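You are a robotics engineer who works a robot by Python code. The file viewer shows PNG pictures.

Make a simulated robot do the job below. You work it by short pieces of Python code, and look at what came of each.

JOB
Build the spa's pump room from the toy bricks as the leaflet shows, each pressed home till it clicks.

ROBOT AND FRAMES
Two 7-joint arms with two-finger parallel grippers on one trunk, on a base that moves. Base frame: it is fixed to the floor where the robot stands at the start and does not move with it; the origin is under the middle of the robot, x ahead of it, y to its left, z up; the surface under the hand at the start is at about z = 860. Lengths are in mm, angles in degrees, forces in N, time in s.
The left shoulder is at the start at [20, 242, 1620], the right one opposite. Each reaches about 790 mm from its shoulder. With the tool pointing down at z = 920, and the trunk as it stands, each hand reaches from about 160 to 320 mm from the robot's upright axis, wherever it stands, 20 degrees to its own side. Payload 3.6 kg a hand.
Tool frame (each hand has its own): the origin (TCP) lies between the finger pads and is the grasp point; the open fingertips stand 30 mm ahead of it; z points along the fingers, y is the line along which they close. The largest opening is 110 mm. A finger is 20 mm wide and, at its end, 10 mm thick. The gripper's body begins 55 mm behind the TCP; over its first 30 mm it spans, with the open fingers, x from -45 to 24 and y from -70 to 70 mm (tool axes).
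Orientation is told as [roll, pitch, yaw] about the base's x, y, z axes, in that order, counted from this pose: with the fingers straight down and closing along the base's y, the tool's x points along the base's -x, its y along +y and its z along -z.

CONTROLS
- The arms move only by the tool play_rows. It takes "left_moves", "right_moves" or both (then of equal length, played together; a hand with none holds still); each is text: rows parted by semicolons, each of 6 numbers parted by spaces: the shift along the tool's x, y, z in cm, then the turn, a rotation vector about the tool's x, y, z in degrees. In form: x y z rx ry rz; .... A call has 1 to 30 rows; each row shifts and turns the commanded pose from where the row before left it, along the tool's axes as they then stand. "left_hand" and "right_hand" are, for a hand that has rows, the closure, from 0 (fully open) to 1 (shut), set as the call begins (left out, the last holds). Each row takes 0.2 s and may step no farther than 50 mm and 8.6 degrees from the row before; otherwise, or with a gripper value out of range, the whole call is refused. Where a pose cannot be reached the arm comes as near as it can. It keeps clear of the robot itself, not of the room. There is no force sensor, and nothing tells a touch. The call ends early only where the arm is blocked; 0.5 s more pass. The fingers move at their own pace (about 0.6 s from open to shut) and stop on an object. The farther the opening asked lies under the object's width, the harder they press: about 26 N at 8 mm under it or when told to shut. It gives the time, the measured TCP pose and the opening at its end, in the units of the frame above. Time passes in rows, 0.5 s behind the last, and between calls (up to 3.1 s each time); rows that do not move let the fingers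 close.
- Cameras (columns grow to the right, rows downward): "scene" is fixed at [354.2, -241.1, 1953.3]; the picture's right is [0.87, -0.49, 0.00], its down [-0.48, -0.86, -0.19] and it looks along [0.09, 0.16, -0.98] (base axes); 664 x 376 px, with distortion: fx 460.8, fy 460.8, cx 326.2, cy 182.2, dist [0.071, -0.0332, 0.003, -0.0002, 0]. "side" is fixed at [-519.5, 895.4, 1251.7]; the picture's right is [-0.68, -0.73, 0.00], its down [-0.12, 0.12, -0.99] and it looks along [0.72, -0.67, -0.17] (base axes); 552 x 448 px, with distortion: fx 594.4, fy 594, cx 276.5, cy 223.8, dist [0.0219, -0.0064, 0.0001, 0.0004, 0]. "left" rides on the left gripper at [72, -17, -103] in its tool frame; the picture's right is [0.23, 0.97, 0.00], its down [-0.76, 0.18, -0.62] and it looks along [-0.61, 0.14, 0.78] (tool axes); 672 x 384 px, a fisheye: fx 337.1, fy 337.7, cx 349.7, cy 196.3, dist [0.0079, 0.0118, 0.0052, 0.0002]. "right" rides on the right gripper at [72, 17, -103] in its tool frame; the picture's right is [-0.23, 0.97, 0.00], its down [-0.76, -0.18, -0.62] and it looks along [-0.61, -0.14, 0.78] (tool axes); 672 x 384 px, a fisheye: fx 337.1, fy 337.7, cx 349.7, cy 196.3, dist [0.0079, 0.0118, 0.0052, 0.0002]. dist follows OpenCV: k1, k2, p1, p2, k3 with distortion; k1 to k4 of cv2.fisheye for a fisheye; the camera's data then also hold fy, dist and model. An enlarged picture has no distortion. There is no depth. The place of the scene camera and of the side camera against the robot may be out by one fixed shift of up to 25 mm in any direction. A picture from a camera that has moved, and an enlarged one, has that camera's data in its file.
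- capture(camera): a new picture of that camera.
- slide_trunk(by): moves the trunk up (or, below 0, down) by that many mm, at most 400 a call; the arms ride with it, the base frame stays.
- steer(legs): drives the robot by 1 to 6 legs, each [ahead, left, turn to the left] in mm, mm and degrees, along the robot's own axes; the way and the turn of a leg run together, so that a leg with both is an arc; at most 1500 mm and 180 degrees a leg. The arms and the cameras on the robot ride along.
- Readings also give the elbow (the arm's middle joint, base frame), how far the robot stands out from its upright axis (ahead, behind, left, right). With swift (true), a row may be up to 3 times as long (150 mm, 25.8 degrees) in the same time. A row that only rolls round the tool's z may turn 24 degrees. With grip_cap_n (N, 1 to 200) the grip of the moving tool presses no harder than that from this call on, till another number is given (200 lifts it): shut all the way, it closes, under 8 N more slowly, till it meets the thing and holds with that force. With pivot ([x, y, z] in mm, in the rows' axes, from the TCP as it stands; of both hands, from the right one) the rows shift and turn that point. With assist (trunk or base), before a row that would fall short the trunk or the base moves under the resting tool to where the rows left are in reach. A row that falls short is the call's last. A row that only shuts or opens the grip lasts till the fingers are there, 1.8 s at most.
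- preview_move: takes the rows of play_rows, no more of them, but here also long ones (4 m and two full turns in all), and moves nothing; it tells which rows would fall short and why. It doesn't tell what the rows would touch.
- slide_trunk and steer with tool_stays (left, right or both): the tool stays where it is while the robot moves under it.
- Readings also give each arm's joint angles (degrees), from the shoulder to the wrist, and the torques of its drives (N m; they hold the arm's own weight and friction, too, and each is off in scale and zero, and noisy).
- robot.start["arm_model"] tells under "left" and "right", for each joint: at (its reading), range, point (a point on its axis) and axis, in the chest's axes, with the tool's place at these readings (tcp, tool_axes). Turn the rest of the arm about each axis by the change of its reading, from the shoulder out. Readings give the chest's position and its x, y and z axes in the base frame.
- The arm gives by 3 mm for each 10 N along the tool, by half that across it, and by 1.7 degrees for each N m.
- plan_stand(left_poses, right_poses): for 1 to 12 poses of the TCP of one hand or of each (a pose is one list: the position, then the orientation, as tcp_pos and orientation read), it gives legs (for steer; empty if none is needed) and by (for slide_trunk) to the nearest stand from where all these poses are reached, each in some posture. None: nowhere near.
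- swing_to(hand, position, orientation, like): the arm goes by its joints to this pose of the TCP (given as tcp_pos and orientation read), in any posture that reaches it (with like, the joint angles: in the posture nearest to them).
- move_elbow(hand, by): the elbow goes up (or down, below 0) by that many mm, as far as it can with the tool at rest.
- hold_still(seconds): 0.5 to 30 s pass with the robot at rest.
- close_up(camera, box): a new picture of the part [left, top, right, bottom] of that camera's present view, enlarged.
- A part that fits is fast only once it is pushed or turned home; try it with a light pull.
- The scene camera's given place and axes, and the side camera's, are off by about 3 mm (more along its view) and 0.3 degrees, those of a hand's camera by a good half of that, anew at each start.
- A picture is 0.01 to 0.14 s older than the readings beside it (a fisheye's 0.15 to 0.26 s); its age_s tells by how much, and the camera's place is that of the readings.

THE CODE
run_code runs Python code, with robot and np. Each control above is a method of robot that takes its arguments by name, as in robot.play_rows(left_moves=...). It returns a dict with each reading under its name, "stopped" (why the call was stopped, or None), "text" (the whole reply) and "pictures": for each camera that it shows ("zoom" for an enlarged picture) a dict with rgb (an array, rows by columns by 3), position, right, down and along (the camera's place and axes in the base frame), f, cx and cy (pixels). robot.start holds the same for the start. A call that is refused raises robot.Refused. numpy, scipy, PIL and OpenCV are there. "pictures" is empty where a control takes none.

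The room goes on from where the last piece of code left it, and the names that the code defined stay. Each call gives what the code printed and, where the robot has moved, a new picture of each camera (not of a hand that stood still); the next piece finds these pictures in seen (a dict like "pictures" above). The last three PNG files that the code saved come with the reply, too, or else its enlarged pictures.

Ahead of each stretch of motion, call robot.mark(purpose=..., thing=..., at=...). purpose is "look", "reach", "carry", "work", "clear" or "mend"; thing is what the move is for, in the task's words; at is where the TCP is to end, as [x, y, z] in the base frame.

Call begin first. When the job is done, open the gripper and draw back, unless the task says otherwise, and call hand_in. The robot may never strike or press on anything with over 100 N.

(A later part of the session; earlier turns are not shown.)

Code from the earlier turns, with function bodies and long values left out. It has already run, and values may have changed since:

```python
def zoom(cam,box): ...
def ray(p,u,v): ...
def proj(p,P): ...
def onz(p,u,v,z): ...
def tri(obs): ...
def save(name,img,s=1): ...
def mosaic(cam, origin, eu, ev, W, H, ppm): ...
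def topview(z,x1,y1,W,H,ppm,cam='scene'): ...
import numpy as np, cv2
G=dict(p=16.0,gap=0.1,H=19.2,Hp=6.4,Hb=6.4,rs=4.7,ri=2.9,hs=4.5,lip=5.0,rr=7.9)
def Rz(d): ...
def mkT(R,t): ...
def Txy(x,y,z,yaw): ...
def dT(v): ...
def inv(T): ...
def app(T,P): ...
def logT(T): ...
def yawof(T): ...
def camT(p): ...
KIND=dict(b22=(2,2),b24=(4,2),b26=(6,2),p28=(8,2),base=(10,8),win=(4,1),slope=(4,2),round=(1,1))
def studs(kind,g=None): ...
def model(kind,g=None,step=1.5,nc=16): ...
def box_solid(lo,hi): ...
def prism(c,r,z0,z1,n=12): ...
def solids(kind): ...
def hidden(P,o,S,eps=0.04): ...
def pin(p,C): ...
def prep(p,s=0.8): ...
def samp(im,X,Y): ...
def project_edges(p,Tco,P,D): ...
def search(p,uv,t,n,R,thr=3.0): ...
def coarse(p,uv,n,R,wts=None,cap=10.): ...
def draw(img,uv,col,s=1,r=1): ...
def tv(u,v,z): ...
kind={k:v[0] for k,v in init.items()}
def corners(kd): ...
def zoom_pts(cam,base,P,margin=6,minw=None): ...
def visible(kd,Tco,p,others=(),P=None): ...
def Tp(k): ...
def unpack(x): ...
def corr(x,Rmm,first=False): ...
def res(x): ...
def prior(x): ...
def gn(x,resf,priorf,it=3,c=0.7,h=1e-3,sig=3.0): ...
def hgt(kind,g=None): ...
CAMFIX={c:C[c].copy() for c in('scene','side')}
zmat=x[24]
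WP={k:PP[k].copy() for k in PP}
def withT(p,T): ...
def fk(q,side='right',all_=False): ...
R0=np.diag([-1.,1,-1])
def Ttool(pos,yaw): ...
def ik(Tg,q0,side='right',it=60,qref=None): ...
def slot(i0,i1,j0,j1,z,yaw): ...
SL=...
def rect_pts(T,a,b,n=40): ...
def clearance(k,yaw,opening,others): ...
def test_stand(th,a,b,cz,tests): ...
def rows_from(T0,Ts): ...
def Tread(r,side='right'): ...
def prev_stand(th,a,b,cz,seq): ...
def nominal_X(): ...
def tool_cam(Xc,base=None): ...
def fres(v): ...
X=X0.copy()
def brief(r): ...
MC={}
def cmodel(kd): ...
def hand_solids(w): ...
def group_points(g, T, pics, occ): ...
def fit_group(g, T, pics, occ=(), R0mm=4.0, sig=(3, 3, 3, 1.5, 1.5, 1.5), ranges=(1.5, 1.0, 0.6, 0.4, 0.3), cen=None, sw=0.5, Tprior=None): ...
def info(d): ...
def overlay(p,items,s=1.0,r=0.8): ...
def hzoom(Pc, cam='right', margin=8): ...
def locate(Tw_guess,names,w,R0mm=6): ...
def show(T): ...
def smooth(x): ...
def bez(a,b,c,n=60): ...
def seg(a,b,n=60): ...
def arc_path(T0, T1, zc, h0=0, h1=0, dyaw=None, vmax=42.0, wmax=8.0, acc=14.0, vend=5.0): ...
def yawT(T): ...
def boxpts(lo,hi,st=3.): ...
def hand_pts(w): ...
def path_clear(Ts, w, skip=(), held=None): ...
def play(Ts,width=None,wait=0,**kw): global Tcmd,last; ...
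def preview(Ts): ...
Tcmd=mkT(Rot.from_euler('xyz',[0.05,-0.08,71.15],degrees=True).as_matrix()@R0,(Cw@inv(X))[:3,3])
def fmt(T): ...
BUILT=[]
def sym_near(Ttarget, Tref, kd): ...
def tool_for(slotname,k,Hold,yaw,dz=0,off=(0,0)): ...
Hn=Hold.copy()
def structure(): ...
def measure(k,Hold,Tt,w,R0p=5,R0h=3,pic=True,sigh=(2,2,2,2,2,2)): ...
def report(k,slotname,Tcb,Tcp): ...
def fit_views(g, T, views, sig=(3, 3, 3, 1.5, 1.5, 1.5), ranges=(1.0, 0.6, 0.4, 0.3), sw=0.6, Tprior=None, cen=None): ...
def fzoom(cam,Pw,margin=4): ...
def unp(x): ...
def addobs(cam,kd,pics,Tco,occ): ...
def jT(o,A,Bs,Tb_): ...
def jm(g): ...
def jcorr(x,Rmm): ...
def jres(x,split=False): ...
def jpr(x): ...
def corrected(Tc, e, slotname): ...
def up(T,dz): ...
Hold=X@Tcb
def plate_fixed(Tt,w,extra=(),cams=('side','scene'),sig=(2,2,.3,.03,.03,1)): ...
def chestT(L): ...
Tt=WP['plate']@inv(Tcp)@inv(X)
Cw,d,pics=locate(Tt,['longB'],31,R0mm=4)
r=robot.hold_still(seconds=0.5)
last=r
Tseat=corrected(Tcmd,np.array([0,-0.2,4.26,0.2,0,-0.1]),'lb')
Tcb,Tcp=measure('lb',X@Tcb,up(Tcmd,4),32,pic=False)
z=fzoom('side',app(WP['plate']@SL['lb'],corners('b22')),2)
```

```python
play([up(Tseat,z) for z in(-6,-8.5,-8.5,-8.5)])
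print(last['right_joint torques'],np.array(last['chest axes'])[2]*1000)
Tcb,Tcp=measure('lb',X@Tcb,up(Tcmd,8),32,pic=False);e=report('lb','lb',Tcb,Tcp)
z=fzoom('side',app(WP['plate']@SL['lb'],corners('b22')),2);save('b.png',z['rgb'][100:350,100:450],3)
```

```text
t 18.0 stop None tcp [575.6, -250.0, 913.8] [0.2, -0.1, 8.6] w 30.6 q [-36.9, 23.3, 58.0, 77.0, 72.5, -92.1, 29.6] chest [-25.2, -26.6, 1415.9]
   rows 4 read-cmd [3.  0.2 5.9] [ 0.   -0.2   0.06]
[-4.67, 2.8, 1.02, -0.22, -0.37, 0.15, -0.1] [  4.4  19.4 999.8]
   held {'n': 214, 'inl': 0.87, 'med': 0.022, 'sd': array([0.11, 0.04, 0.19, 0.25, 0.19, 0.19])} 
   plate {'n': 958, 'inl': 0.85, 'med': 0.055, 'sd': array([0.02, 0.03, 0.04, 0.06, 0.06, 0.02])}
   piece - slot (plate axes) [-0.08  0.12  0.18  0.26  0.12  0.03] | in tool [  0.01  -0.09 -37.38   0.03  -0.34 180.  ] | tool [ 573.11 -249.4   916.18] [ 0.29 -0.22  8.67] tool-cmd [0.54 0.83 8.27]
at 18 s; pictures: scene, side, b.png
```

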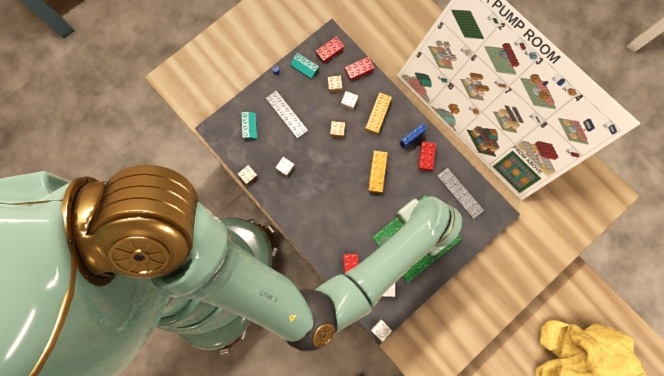

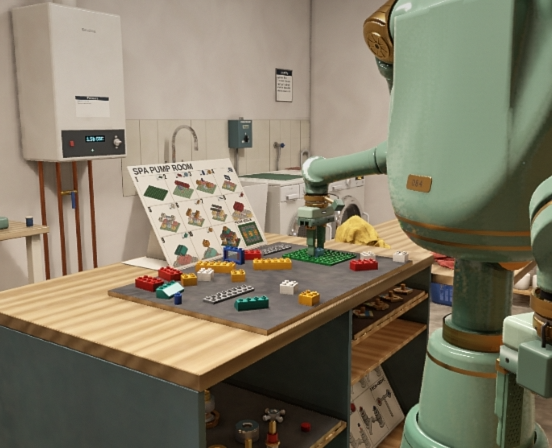

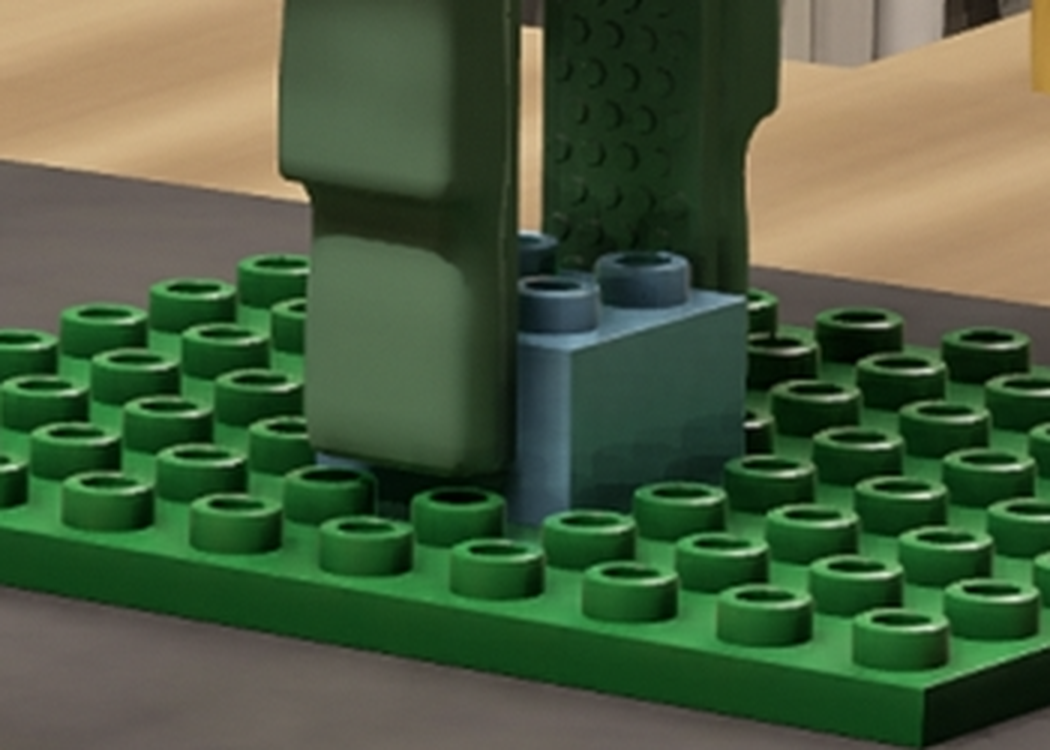

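```python
play([up(Tseat,z) for z in(-4,0,1.5,1.5,1.5)])
print(last['right_joint torques'],np.array(last['chest axes'])[2]*1000)
Tcb,Tcp=measure('lb',X@Tcb,Tcmd,32,pic=False);e=report('lb','lb',Tcb,Tcp)
Tt=WP['plate']@inv(Tcp)@inv(X)
Cw,d,pics=locate(Tt,['longB'],31,R0mm=3);print(info(d),show(Cw@inv(X)));print('plate now',fmt(Cw@Tcp),fmt(WP['plate']))
T_,views,V=plate_fixed(Tt,31,[('b22',Tt@X@Tcb)],cams=('side',),sig=(.5,.5,2,1,1,.3))
save('b.png',views[0][1][0]['rgb'][120:330],2.5)
```

```text
t 19.3 stop None tcp [573.0, -251.6, 914.5] [0.3, 0.0, 8.5] w 30.6 q [-36.8, 22.6, 58.7, 78.0, 72.4, -93.1, 30.0] chest [-20.9, -27.5, 1415.1]
   rows 5 read-cmd [ 0.4 -1.4 -3.4] [ 0.1  -0.1  -0.04]
[-4.82, 9.42, 4.82, 4.6, -0.06, -0.04, 0.0] [  6.5  18.8 999.8]
   held {'n': 214, 'inl': 0.85, 'med': 0.022, 'sd': array([0.11, 0.04, 0.19, 0.25, 0.19, 0.19])} 
   plate {'n': 957, 'inl': 0.85, 'med': 0.054, 'sd': array([0.02, 0.03, 0.04, 0.06, 0.06, 0.02])}
   piece - slot (plate axes) [-0.08  0.1   0.13  0.26  0.18  0.03] | in tool [  0.01  -0.12 -37.45   0.04  -0.4  180.  ] | tool [ 573.11 -249.39  916.2 ] [ 0.29 -0.22  8.67] tool-cmd [ 0.55  0.84 -1.7 ]
{'n': 575, 'inl': 0.95, 'med': 0.032, 'sd': array([0.04, 0.08, 0.07, 0.06, 0.06, 0.02])} (array([ 572.49, -251.21,  916.52]), array([ 0.43, -0.1 ,  8.45]))
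plate now [ 574.96 -266.94  872.5     0.14    0.12    8.42] [ 575.75 -265.21  872.22    0.      0.      8.64]
   plate by fixed cameras {'n': [1355], 'med': [0.237], 'sd': array([0.29, 0.41, 0.12, 0.06, 0.04, 0.14])} moved [ 0.34  0.25  0.44  0.22 -0.01  0.01]
at 19 s; pictures: scene, side, b.png
```

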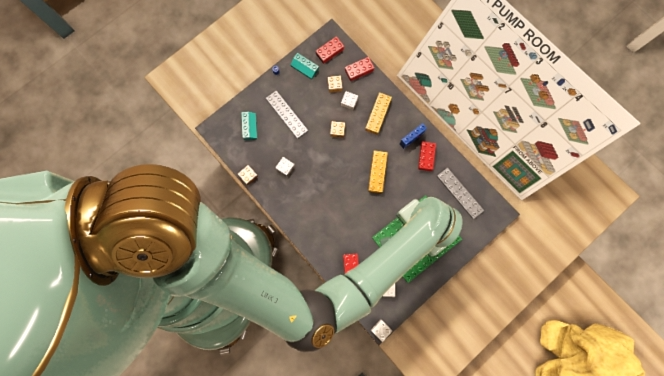

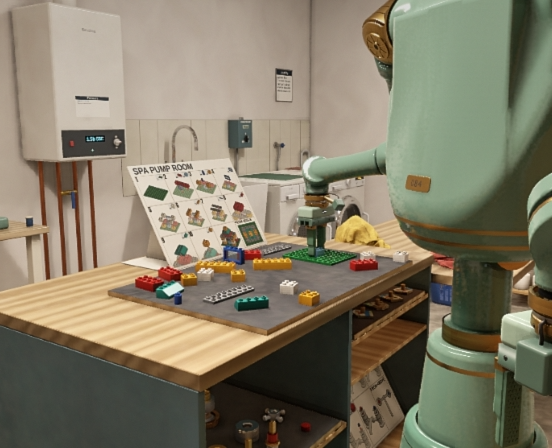

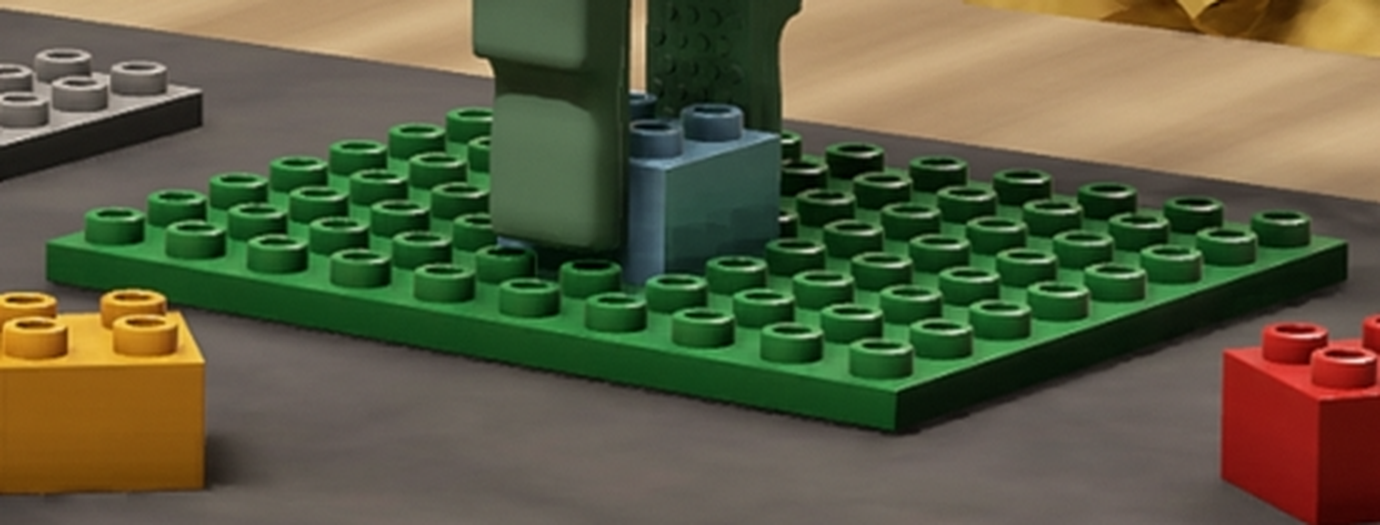

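```python
lib6=r'''
OFF=np.array([0.2,0.3,-0.7])   # tool minus commanded, after a descent
def sync():
    for k,T in BUILT: WP[k]=WP['plate']@T
def set_plate(T):
    WP['plate']=Txy(T[0,3],T[1,3],zmat,yawof(T));sync()
def done(k,slotname):
    BUILT.append((k,SL[slotname].copy()));sync()
def loose(): return [k for k in WP if k!='plate' and k not in dict(BUILT)]
def shifted(T,v):
    T=T.copy();T[:3,3]+=v;return T
def plan_pick(k,yaw,tip,zc,h0,w,h1=None,dyaw=None):
    Tg=Ttool(WP[k][:3,3]+[0,0,30+tip]-OFF,yaw)
    Ts=arc_path(Tcmd,Tg,zc,h0,hgt(kind[k])+7-tip if h1 is None else h1,dyaw=dyaw)
    print('plan',len(Ts),'rows',*show(Tg),path_clear([shifted(T,OFF) for T in [Tcmd]+Ts],w))
    return Ts
def look_pick(k,w,pic=True):
    global Hold
    Tt=shifted(Tcmd,OFF);Tcb=inv(Tt@X)@WP[k];Pb=app(Tcb,corners(kind[k]));pics=[hzoom(Pb,margin=14)]
    Tcb,d=fit_group([(kind[k],np.eye(4))],Tcb,pics,[(inv(X),hand_solids(w))],R0mm=4,sig=(3,3,2,.4,.4,1.5))
    Hold=X@Tcb;Tt=WP[k]@inv(Hold)
    print('   pick',info(d),'in tool',fmt(mkT(R0,[0,0,0])@Hold),'tool-cmd',(Tt[:3,3]-Tcmd[:3,3]).round(2))
    save('a.png',overlay(pics[0],[(Tcb,d,(255,0,255))]),0.6)
    return Tt
def plate_scene(Tt,w,pic=False):
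    Tc=inv(CAMFIX['scene']);Pw=np.concatenate([app(WP['plate']@T,corners(kd)) for kd,T in structure()]);p=[fzoom('scene',Pw,3)]
    occ=[(Tc@Tt,hand_solids(w)+[box_solid([-60,-75,-260],[100,75,-55])])]
    T,d=fit_group(structure(),Tc@WP['plate'],p,occ,R0mm=4,sig=(3,3,.05,.02,.02,1.5),ranges=(1.5,1,0.8,0.8))
    if T is None: print('   plate hidden');return None
    Tw=CAMFIX['scene']@T;print('   plate by scene',info(d),'moved',fmt(inv(WP['plate'])@Tw))
    if pic: save('b.png',overlay(p[0],[(T,d,(255,0,255))],r=0.5))
    return Tw,d
def held_nominal(k):
    # the piece as it will sit once the fingers have centred and squared it
    A=mkT(R0,[0,0,0])@Hold;y=yawof(A);y=y if kind[k]=='round' else round(y/90)*90
    return mkT(R0,[0,0,0])@Txy(A[0,3],0,A[2,3],y)
def plan_carry(k,slotname,yaw,zc,h0=10,h1=6,dz=9,off=(0,0),dyaw=None):
    global Hn
    Hn=held_nominal(k);Th=shifted(tool_for(slotname,k,Hn,yaw,dz,off),-OFF)
    if kind[k]=='slope': assert abs(logT(inv(WP['plate']@SL[slotname])@Th@Hn)[5])<5
    Ts=arc_path(Tcmd,Th,zc,h0,h1,dyaw=dyaw)
    A=mkT(R0,[0,0,0])@Hn;nx,ny=KIND[kind[k]];w=16*(ny if abs(np.cos(np.radians(yawof(A))))>.7 else nx)
    print('plan',len(Ts),'rows',*show(Th),'w',w,path_clear([shifted(T,OFF) for T in [Tcmd]+Ts],w,skip=[k],held=(kind[k],Hn)))
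    return Ts
def run(Ts,width=None,wait=0,settle=3):
    Ts=[Tcmd]*wait+list(Ts)+[Ts[-1]]*settle
    if not preview(Ts[wait:wait+30]): raise RuntimeError('not in reach')
    while len(Ts)>30:
        r=play(Ts[:30],width);Ts=Ts[30:];width=None
        if r['stopped']: raise RuntimeError('stopped')
    r=play(Ts,width)
    if r['stopped']: raise RuntimeError('stopped')
    return r
def mk(purpose,thing,T): robot.mark(purpose=purpose,thing=thing,at=[round(float(v),1) for v in T[:3,3]])
'''
open('lib.py','a').write(lib6);exec(lib6)
set_plate(Cw@Tcp);done('lb','lb')
Ts=plan_pick('redD',65.9,7.5,950,20,46)
mk('reach','red 2x4 brick',Ts[-1]);run(Ts,46,wait=2,settle=2)
Tt=look_pick('redD',46);res_=plate_scene(Tt,46,True)
```

```text
plan 11 rows [ 410.65 -253.65  910.42] [ 0.   0.  65.9] {'lb': (5.9, 0.0), 'plate': (4.4, 0.0), 'redD': (6.9, 9.75)}
t 22.6 stop None tcp [411.5, -255.8, 906.6] [-0.3, 0.0, 66.1] w 45.7 q [-50.1, -2.5, 53.4, 105.6, 64.6, -86.0, -25.2] chest [-21.3, -27.6, 1414.7]
   rows 15 read-cmd [ 0.9 -2.1 -3.8] [-0.3  0.   0.2]
   pick {'n': 410, 'inl': 0.76, 'med': 0.053, 'sd': array([0.06, 0.03, 0.12, 0.17, 0.11, 0.06])} in tool [  1.55  -0.23 -37.03  -0.    -0.15 179.59] tool-cmd [-0.68 -1.11 -1.18]
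   plate by scene {'n': 1582, 'inl': 0.99, 'med': 0.117, 'sd': array([0.06, 0.04, 0.05, 0.02, 0.02, 0.05])} moved [0.36 0.89 0.01 0.   0.   0.05]
at 23 s; pictures: scene, right, side, a.png, b.png
```

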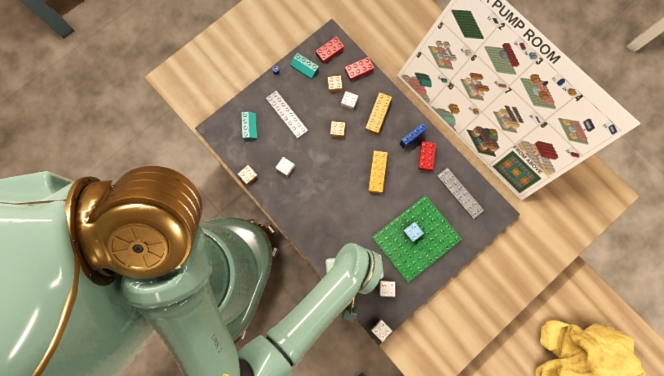

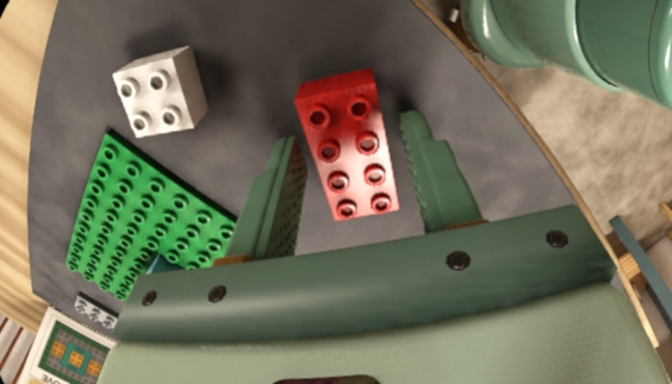

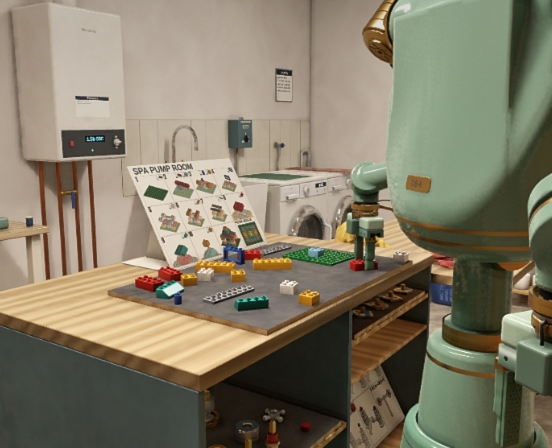

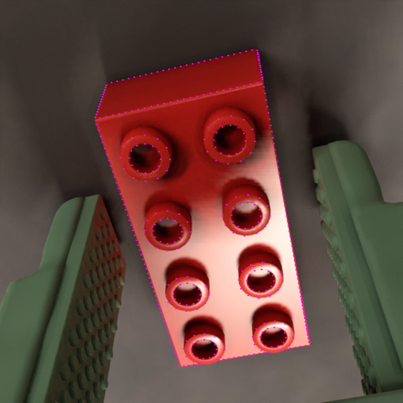

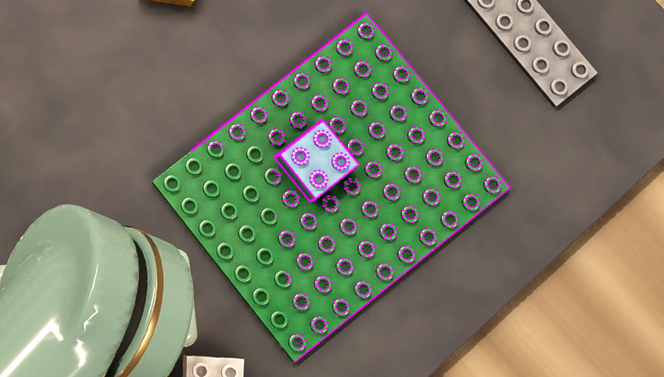

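```python
set_plate(res_[0])
def hover(k,slotname,thing,yaw,zc,**kw):
    global Tcb,Tcp,e
    Ts=plan_carry(k,slotname,yaw,zc,**kw)
    mk('carry',thing,up(Ts[-1],-kw.get('dz',9)));run(Ts,0,wait=2,settle=3)
    Tcb,Tcp=measure(k,Hn,shifted(Tcmd,OFF),last['right_width']+1,R0p=4,R0h=2);e=report(k,slotname,Tcb,Tcp)
PY=lambda: yawof(WP['plate'])
Ts=plan_carry('redD','r1',PY(),945)
```

```text
plan 11 rows [ 609.82 -293.48  925.35] [0.   0.   8.47] w 32 {'lb': (5.3, 6.5), 'plate': (4.9, 11.0)}
at 23 s; pictures: none, as the robot has not moved
```

```python
hover('redD','r1','red 2x4 brick',PY(),955,h1=14)
```

```text
plan 11 rows [ 609.82 -293.48  925.35] [0.   0.   8.47] w 32 {'lb': (7.8, 11.0), 'plate': (4.9, 11.0)}
t 26.2 stop None tcp [611.6, -294.2, 922.6] [-0.1, -0.1, 8.7] w 30.8 q [-34.8, 29.4, 63.7, 64.1, 73.3, -92.0, 19.7] chest [-21.0, -27.6, 1414.7]
   rows 16 read-cmd [ 1.8 -0.7 -2.8] [-0.1  -0.1   0.23]
   held {'n': 352, 'inl': 0.93, 'med': 0.032, 'sd': array([0.04, 0.02, 0.08, 0.11, 0.08, 0.05])} 
   plate {'n': 1058, 'inl': 0.83, 'med': 0.054, 'sd': array([0.02, 0.01, 0.04, 0.04, 0.04, 0.02])}
   piece - slot (plate axes) [ 0.14  0.25 10.64 -0.1   0.14  0.29] | in tool [  1.07  -0.14 -35.84   0.06  -0.4  179.96] | tool [ 610.41 -292.71  925.1 ] [-0.04 -0.26  8.8 ] tool-cmd [ 0.59  0.77 -0.25]
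at 26 s; pictures: scene, right, side, a.png
```

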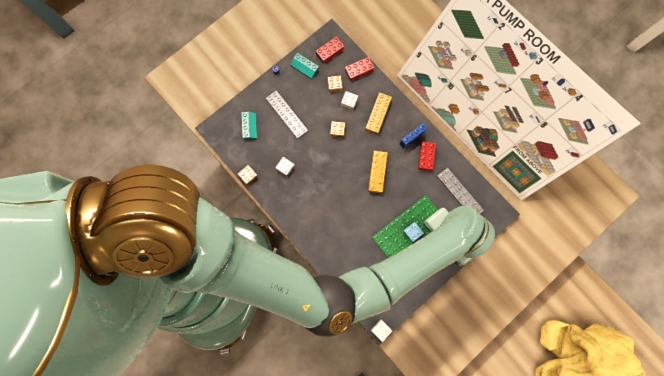

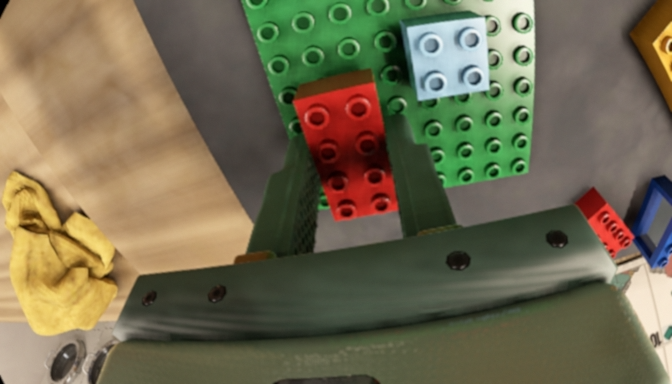

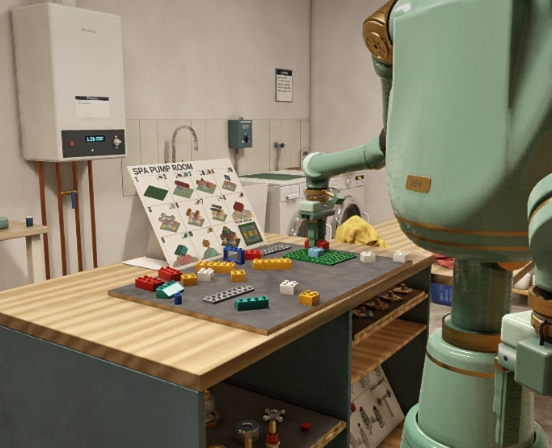

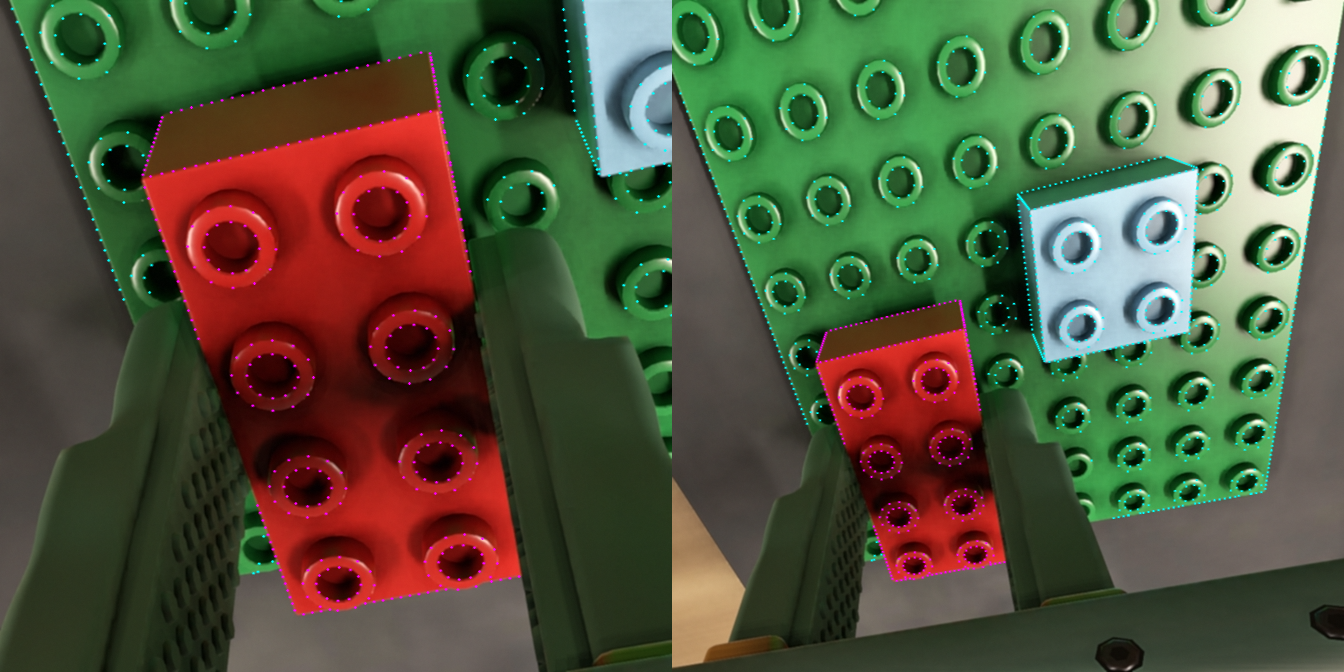

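```python
lib7=r'''
def side_check(k,Tcb,Tcp,w,pic=True):
    Tb=inv(Tcp)@Tcb;Tt=WP['plate']@inv(Tcp)@inv(X);Tc=inv(CAMFIX['side']);kd=kind[k]
    Pw=np.concatenate([app(WP['plate']@T,corners(q)) for q,T in structure()+[(kd,Tb)]]);p=[fzoom('side',Pw,2)]
    hs=(Tc@Tt,hand_solids(w))
    lo=[(Tc@WP[q],cmodel(kind[q])[1]) for q in loose() if q!=k and WP[q][0,3]>350 and WP[q][1,3]<80 and WP[q][0,3]<640]
    Tsp,d1,V1=fit_views(structure(),Tc@WP['plate'],[(np.eye(4),p,[hs,(Tc@WP['plate']@Tb,cmodel(kd)[1])]+lo,1)],sig=(1,1,.3,.02,.02,.3),ranges=(1.5,1,.7,.6),sw=0.3)
    occ=[hs]+lo+[(Tsp@T,cmodel(q)[1]) for q,T in structure()]
    Tb2,d2,V2=fit_views([(kd,np.eye(4))],Tb,[(Tsp,p,occ,1)],sig=(1.5,1.5,1.5,.05,.05,.05),ranges=(1.5,1,.7,.6),sw=0.3)
    s=(Tsp@Tb2)[:3,3]-(Tsp@Tb)[:3,3]
    print('   side camera sees the piece shifted right %.2f, down %.2f'%(s[0],s[1]),d1['med'],d2['med'],d2['n'])
    if pic:
        im=overlay(p[0],[(Tsp@Tb,dict(P=V2[0][0]),(255,0,255))],s=2.5,r=0.7);uv=pin(p[0],app(Tsp@Tb,corners(kd))).mean(0)*2.5
        y0=int(np.clip(uv[1]-200,0,im.shape[0]-400));x0=int(np.clip(uv[0]-400,0,im.shape[1]-800));save('b.png',im[y0:y0+400,x0:x0+800])
    return s
'''
open('lib.py','a').write(lib7);exec(lib7)
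side_check('redD',Tcb,Tcp,31.8)
```

```text
side camera sees the piece shifted right 0.06, down 0.12 [0.112] [0.144] [240]
at 26 s; pictures: b.png
```

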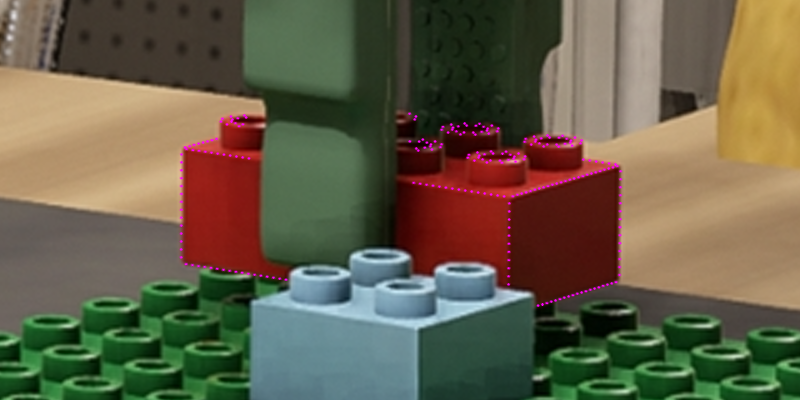

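```python
lib8=r'''
def press(k,slotname,thing,depth=10,end=-1.5,lat=None,w=None):
    global Tseat,Tcb,Tcp,e
    Tseat=corrected(Tcmd,e,slotname);h=e[2]
    zs=[max(h-2,6.3),5.2,3.2,0.5]+list(np.linspace(0.5,-depth,int(np.ceil((depth+.5)/3.6))+1)[1:])+[-depth,-depth,(end-depth)/2,end]
    Ts=[up(Tseat,z) for z in zs]
    if np.hypot(e[0],e[1])>1.2: Ts=[up(Tseat,h-0.5)]+Ts
    mk('work','press the '+thing+' home',Tseat);run(Ts,None,settle=2)
    print('   torques',last['right_joint torques'])
    Tcb,Tcp=measure(k,X@Tcb,shifted(up(Tseat,0),OFF),last['right_width']+1,R0p=4,R0h=2);e=report(k,slotname,Tcb,Tcp)
'''
open('lib.py','a').write(lib8);exec(lib8)
OFF=np.array([0.4,0.5,-0.5])
press('redD','r1','red 2x4 brick')
side_check('redD',Tcb,Tcp,31.8)
```

```text
t 28.9 stop None tcp [611.9, -292.8, 912.9] [-0.1, -0.4, 8.3] w 30.8 q [-33.7, 29.7, 63.0, 61.3, 72.1, -89.5, 18.0] chest [-21.5, -27.9, 1414.4]
   rows 13 read-cmd [ 2.3  1.  -0.3] [-0.2  -0.26  0.12]
   torques [-5.15, 9.97, 3.97, 4.06, -0.04, 0.27, -0.02]
   held {'n': 352, 'inl': 0.91, 'med': 0.037, 'sd': array([0.04, 0.02, 0.08, 0.12, 0.08, 0.05])} 
   plate {'n': 1054, 'inl': 0.85, 'med': 0.051, 'sd': array([0.02, 0.01, 0.04, 0.03, 0.04, 0.02])}
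   piece - slot (plate axes) [-0.04  0.08  0.1   0.03  0.11 -0.08] | in tool [  1.03  -0.13 -35.74  -0.01  -0.56 179.92] | tool [ 610.19 -292.95  914.45] [ 0.02 -0.45  8.47] tool-cmd [0.55 0.85 1.24]
   side camera sees the piece shifted right 0.06, down 0.21 [0.103] [0.155] [192]
at 29 s; pictures: scene, right, side, a.png, b.png
```

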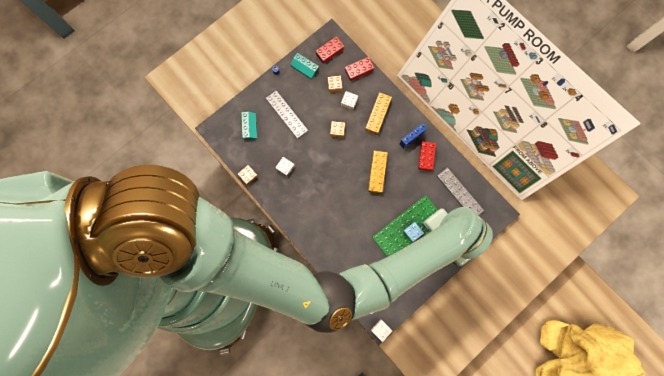

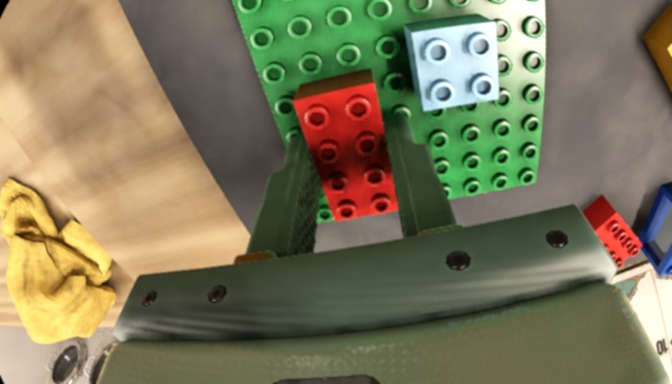

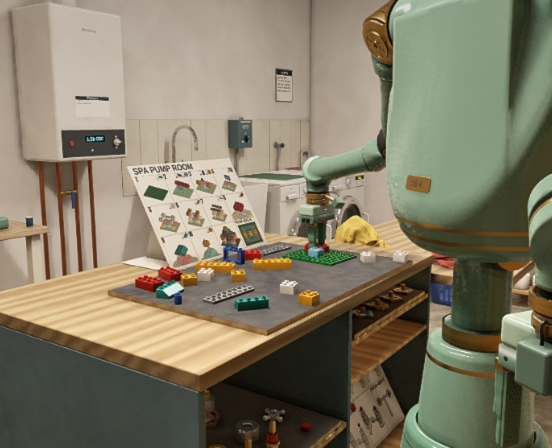

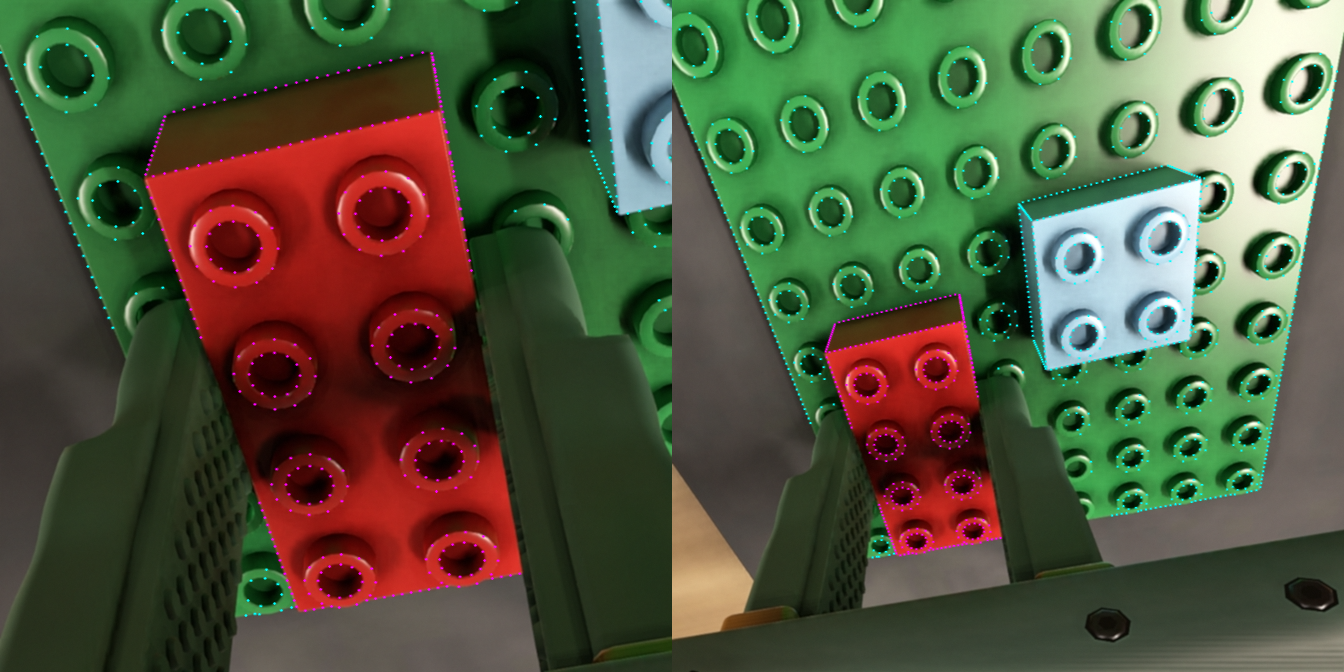

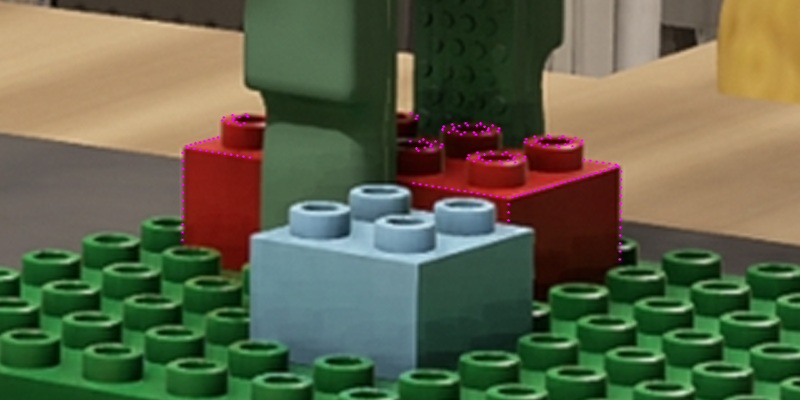

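```python
done('redD','r1')
def pick(k,thing,yaw,tip,zc,h0,w,go=True,**kw):
    Ts=plan_pick(k,yaw,tip,zc,h0,w,**kw)
    if not go: return
    mk('reach',thing,Ts[-1]);run(Ts,w,wait=2,settle=2)
    Tt=look_pick(k,w);res_=plate_scene(Tt,w)
    return res_
res_=pick('redC','red 2x4 brick',52.3,8.5,958,22,46)
```

```text
plan 10 rows [ 694.45 -114.32  911.22] [ 0.   0.  52.3] {'redD': (6.8, 1.25), 'lb': (4.9, 1.0), 'plate': (-0.0, 0.0), 'redC': (7.2, 10.0)}
t 32.1 stop None tcp [697.1, -114.6, 908.5] [0.0, 0.3, 52.4] w 45.4 q [-6.5, 45.2, 34.8, 44.0, 68.2, -86.5, -11.7] chest [-21.0, -28.0, 1414.9]
   rows 14 read-cmd [ 2.6 -0.3 -2.7] [0.  0.3 0.1]
   pick {'n': 407, 'inl': 0.79, 'med': 0.033, 'sd': array([0.05, 0.03, 0.11, 0.18, 0.1 , 0.06])} in tool [   0.      0.3   -37.59   -0.02    0.25 -179.99] tool-cmd [ 0.73  0.45 -1.41]
   plate by scene {'n': 2411, 'inl': 0.92, 'med': 0.138, 'sd': array([0.04, 0.04, 0.05, 0.02, 0.02, 0.04])} moved [ 0.25  0.26  0.01  0.    0.   -0.05]
at 32 s; pictures: scene, right, side, a.png
```

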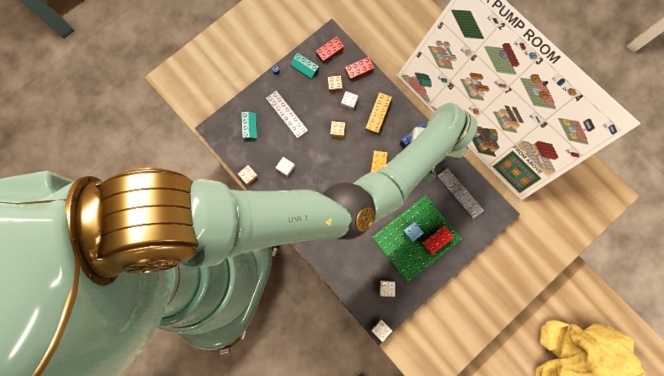

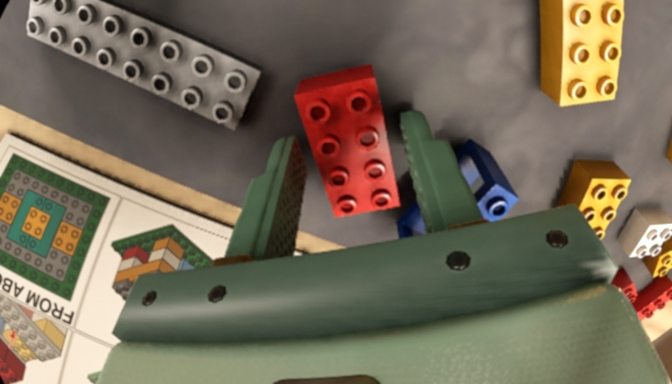

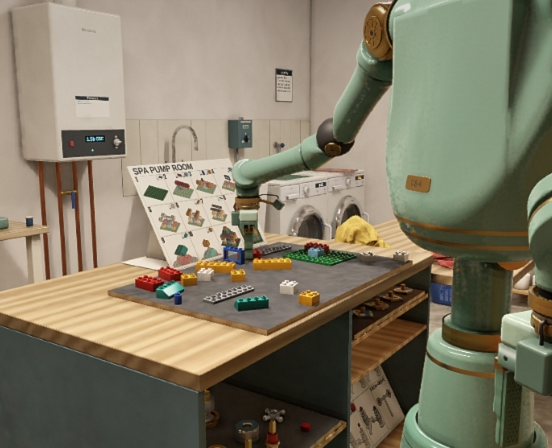

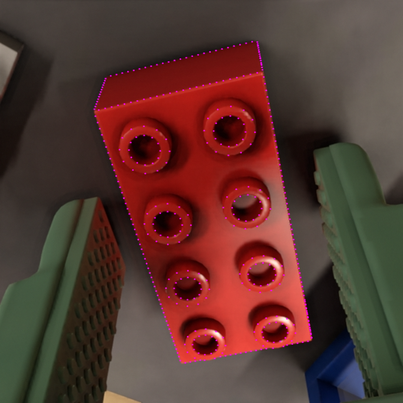

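```python
set_plate(res_[0])
plan_carry('redC','r2',PY(),962,h0=14,h1=18,dz=9,off=(-2,0))
hover('redC','r2','red 2x4 brick',PY(),962,h0=14,h1=18,dz=9,off=(-2,0))
side_check('redC',Tcb,Tcp,31.8,pic=False)
```

```text
plan 10 rows [ 546.04 -302.85  925.71] [0.   0.   8.42] w 32 {'redD': (2.4, 9.0), 'lb': (10.3, 10.0), 'plate': (4.9, 10.0)}
plan 10 rows [ 546.04 -302.85  925.71] [0.   0.   8.42] w 32 {'redD': (2.4, 9.0), 'lb': (10.3, 10.0), 'plate': (4.9, 10.0)}
t 35.5 stop None tcp [548.0, -304.1, 922.4] [-0.2, 0.3, 8.6] w 30.8 q [-40.1, 17.9, 65.6, 78.9, 73.4, -94.1, 22.7] chest [-20.5, -28.1, 1415.3]
   rows 15 read-cmd [ 2.  -1.2 -3.3] [-0.2   0.3   0.18]
   held {'n': 357, 'inl': 0.91, 'med': 0.031, 'sd': array([0.04, 0.02, 0.08, 0.11, 0.08, 0.05])} 
   plate {'n': 930, 'inl': 0.83, 'med': 0.049, 'sd': array([0.02, 0.02, 0.04, 0.05, 0.06, 0.02])}
   piece - slot (plate axes) [-1.84 -0.42  8.43 -0.14 -0.17  0.14] | in tool [ -0.26  -0.13 -36.93   0.14   0.14 179.94] | tool [ 546.87 -302.57  923.99] [-0.01 -0.04  8.62] tool-cmd [ 0.83  0.28 -1.72]
   side camera sees the piece shifted right -0.26, down -0.04 [0.107] [0.129] [281]
at 36 s; pictures: scene, right, side, a.png
```

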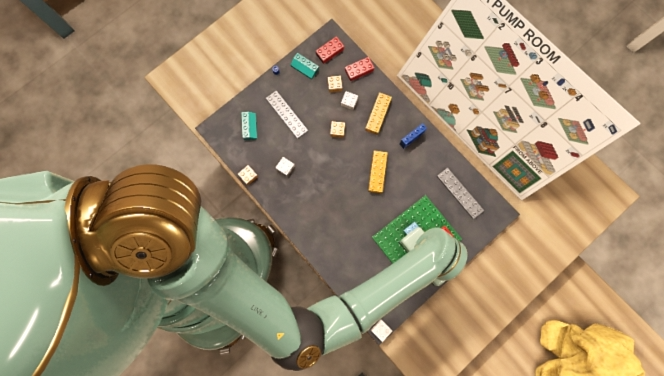

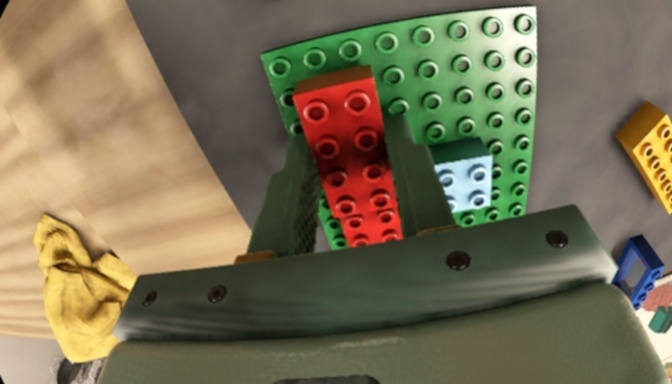

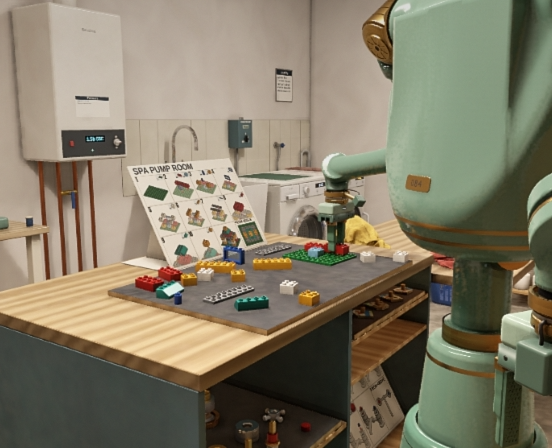

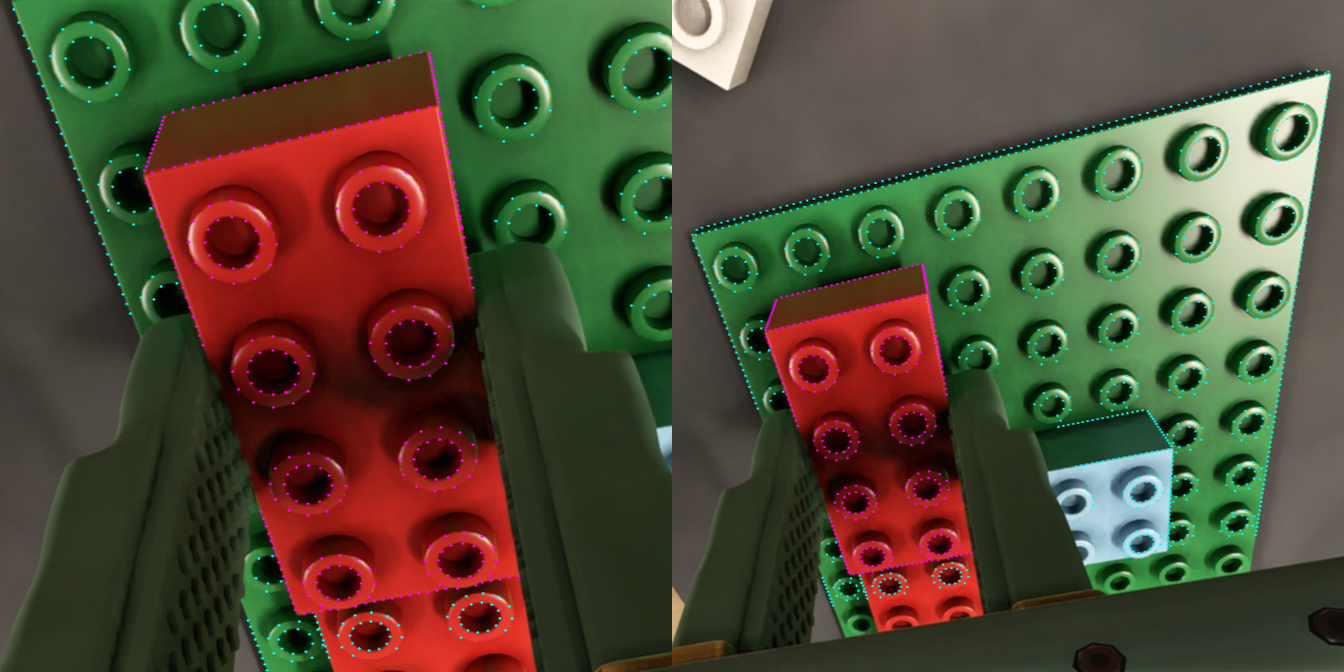

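```python
press('redC','r2','red 2x4 brick')
side_check('redC',Tcb,Tcp,31.8)
```

```text
t 38.4 stop None tcp [551.2, -302.7, 913.9] [-0.3, 0.4, 8.5] w 30.8 q [-39.3, 18.4, 64.9, 76.9, 72.4, -92.6, 21.7] chest [-20.6, -28.0, 1415.2]
   rows 14 read-cmd [ 3.3 -0.5 -1.9] [-0.44  0.23  0.21]
   torques [-6.98, 8.06, 4.67, 4.38, 0.04, 0.0, 0.04]
   held {'n': 357, 'inl': 0.92, 'med': 0.03, 'sd': array([0.04, 0.02, 0.08, 0.11, 0.08, 0.05])} 
   plate {'n': 841, 'inl': 0.82, 'med': 0.053, 'sd': array([0.02, 0.03, 0.04, 0.06, 0.06, 0.02])}
   piece - slot (plate axes) [-0.02  0.1   0.16 -0.15  0.04 -0.01] | in tool [ -0.26  -0.17 -37.02   0.12   0.   179.92] | tool [ 548.64 -301.74  915.8 ] [-0.03  0.04  8.49] tool-cmd [0.71 0.51 0.03]
   side camera sees the piece shifted right 0.03, down 0.18 [0.105] [0.127] [201]
at 38 s; pictures: scene, right, side, a.png, b.png
```

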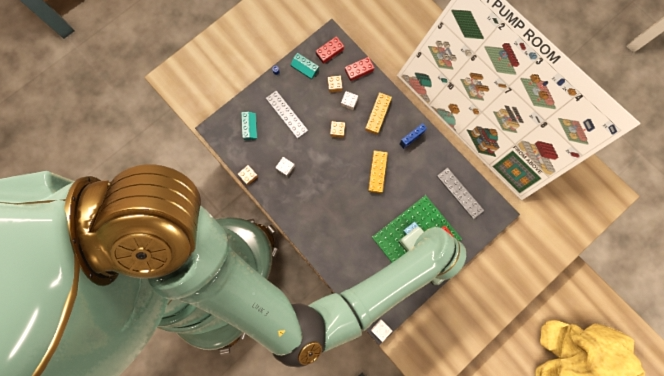

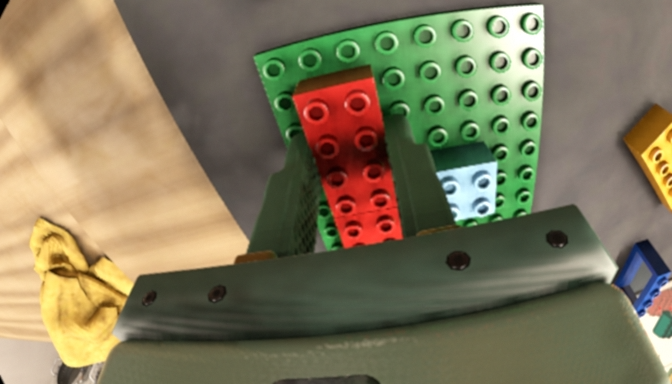

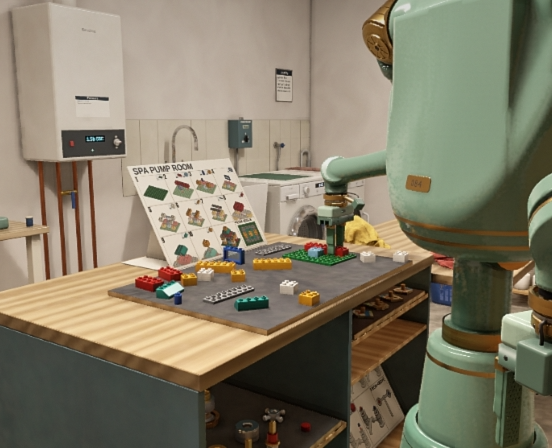

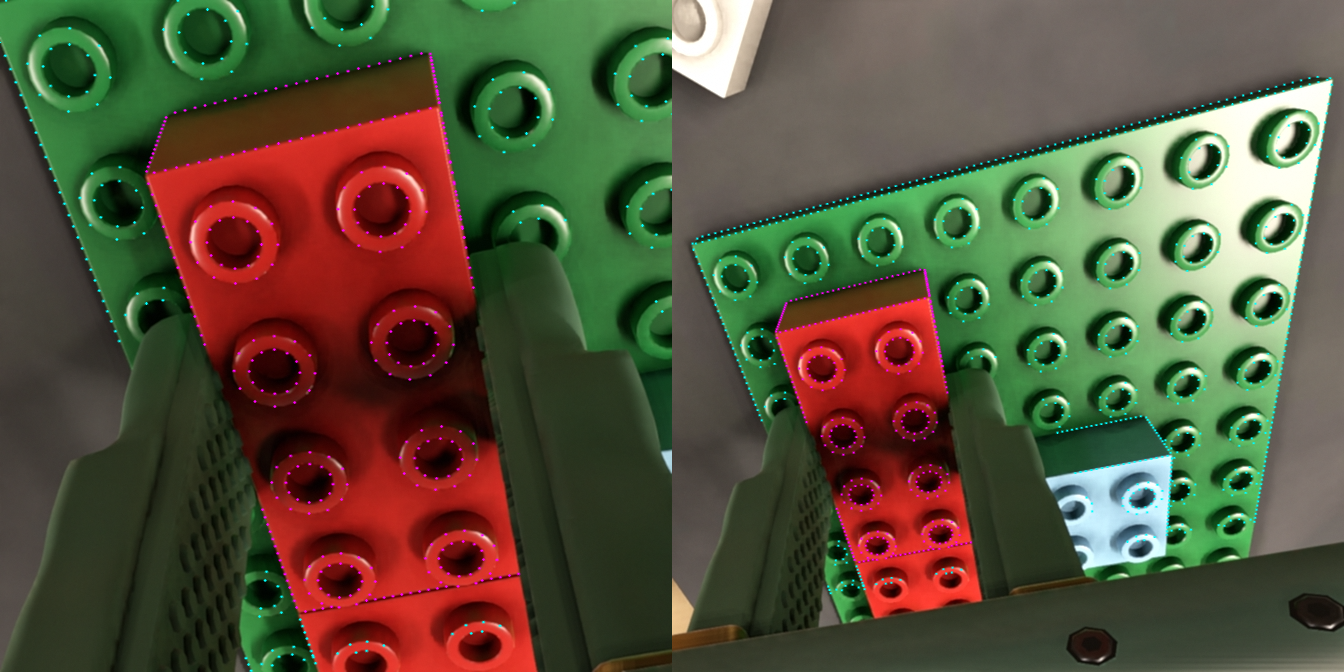

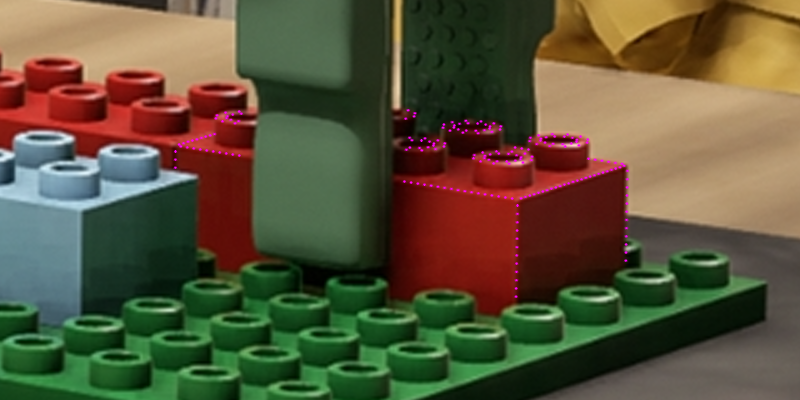

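```python
done('redC','r2')
_gp=group_points
def group_points(g,T,pics,occ):
    for kd,Tl in g:
        if kd=='round':
            o=inv(T@Tl)[:3,3];P,D,K=model('round',nc=24);r=G['rr']+0.12
            ph=np.arctan2(o[1],o[0]);da=np.arccos(min(1,r/np.hypot(o[0],o[1])));zz=np.linspace(1,17.9,14)
            for s in(-1,1):
                P=np.vstack([P,np.c_[np.full(14,r*np.cos(ph+s*da)),np.full(14,r*np.sin(ph+s*da)),zz]]);D=np.vstack([D,np.tile([0,0,1.],(14,1))]);K=np.r_[K,np.ones(14,int)]
            MC['round']=((P,D,K),solids('round'))
    return _gp(g,T,pics,occ)
for yw in(-10,0,8.4,20): pick('rnd','',yw,8.5,958,22,44,go=False)
```

```text
plan 18 rows [485.7  251.78 911.22] [  0.   0. -10.] {'redC': (5.8, 0.75), 'lb': (6.2, 0.0), 'plate': (2.5, 0.0)}
plan 18 rows [485.7  251.78 911.22] [0. 0. 0.] {'redC': (5.8, 0.75), 'lb': (6.2, 0.0), 'plate': (2.5, 0.0)}
plan 18 rows [485.7  251.78 911.22] [0.  0.  8.4] {'redC': (5.8, 0.75), 'lb': (6.2, 0.0), 'plate': (2.5, 0.0), 'rnd': (11.6, 16.75)}
plan 18 rows [485.7  251.78 911.22] [ 0.  0. 20.] {'redC': (5.8, 0.75), 'lb': (6.2, 0.0), 'plate': (2.5, 0.0), 'rnd': (11.2, 16.75)}
at 38 s; pictures: none, as the robot has not moved
```

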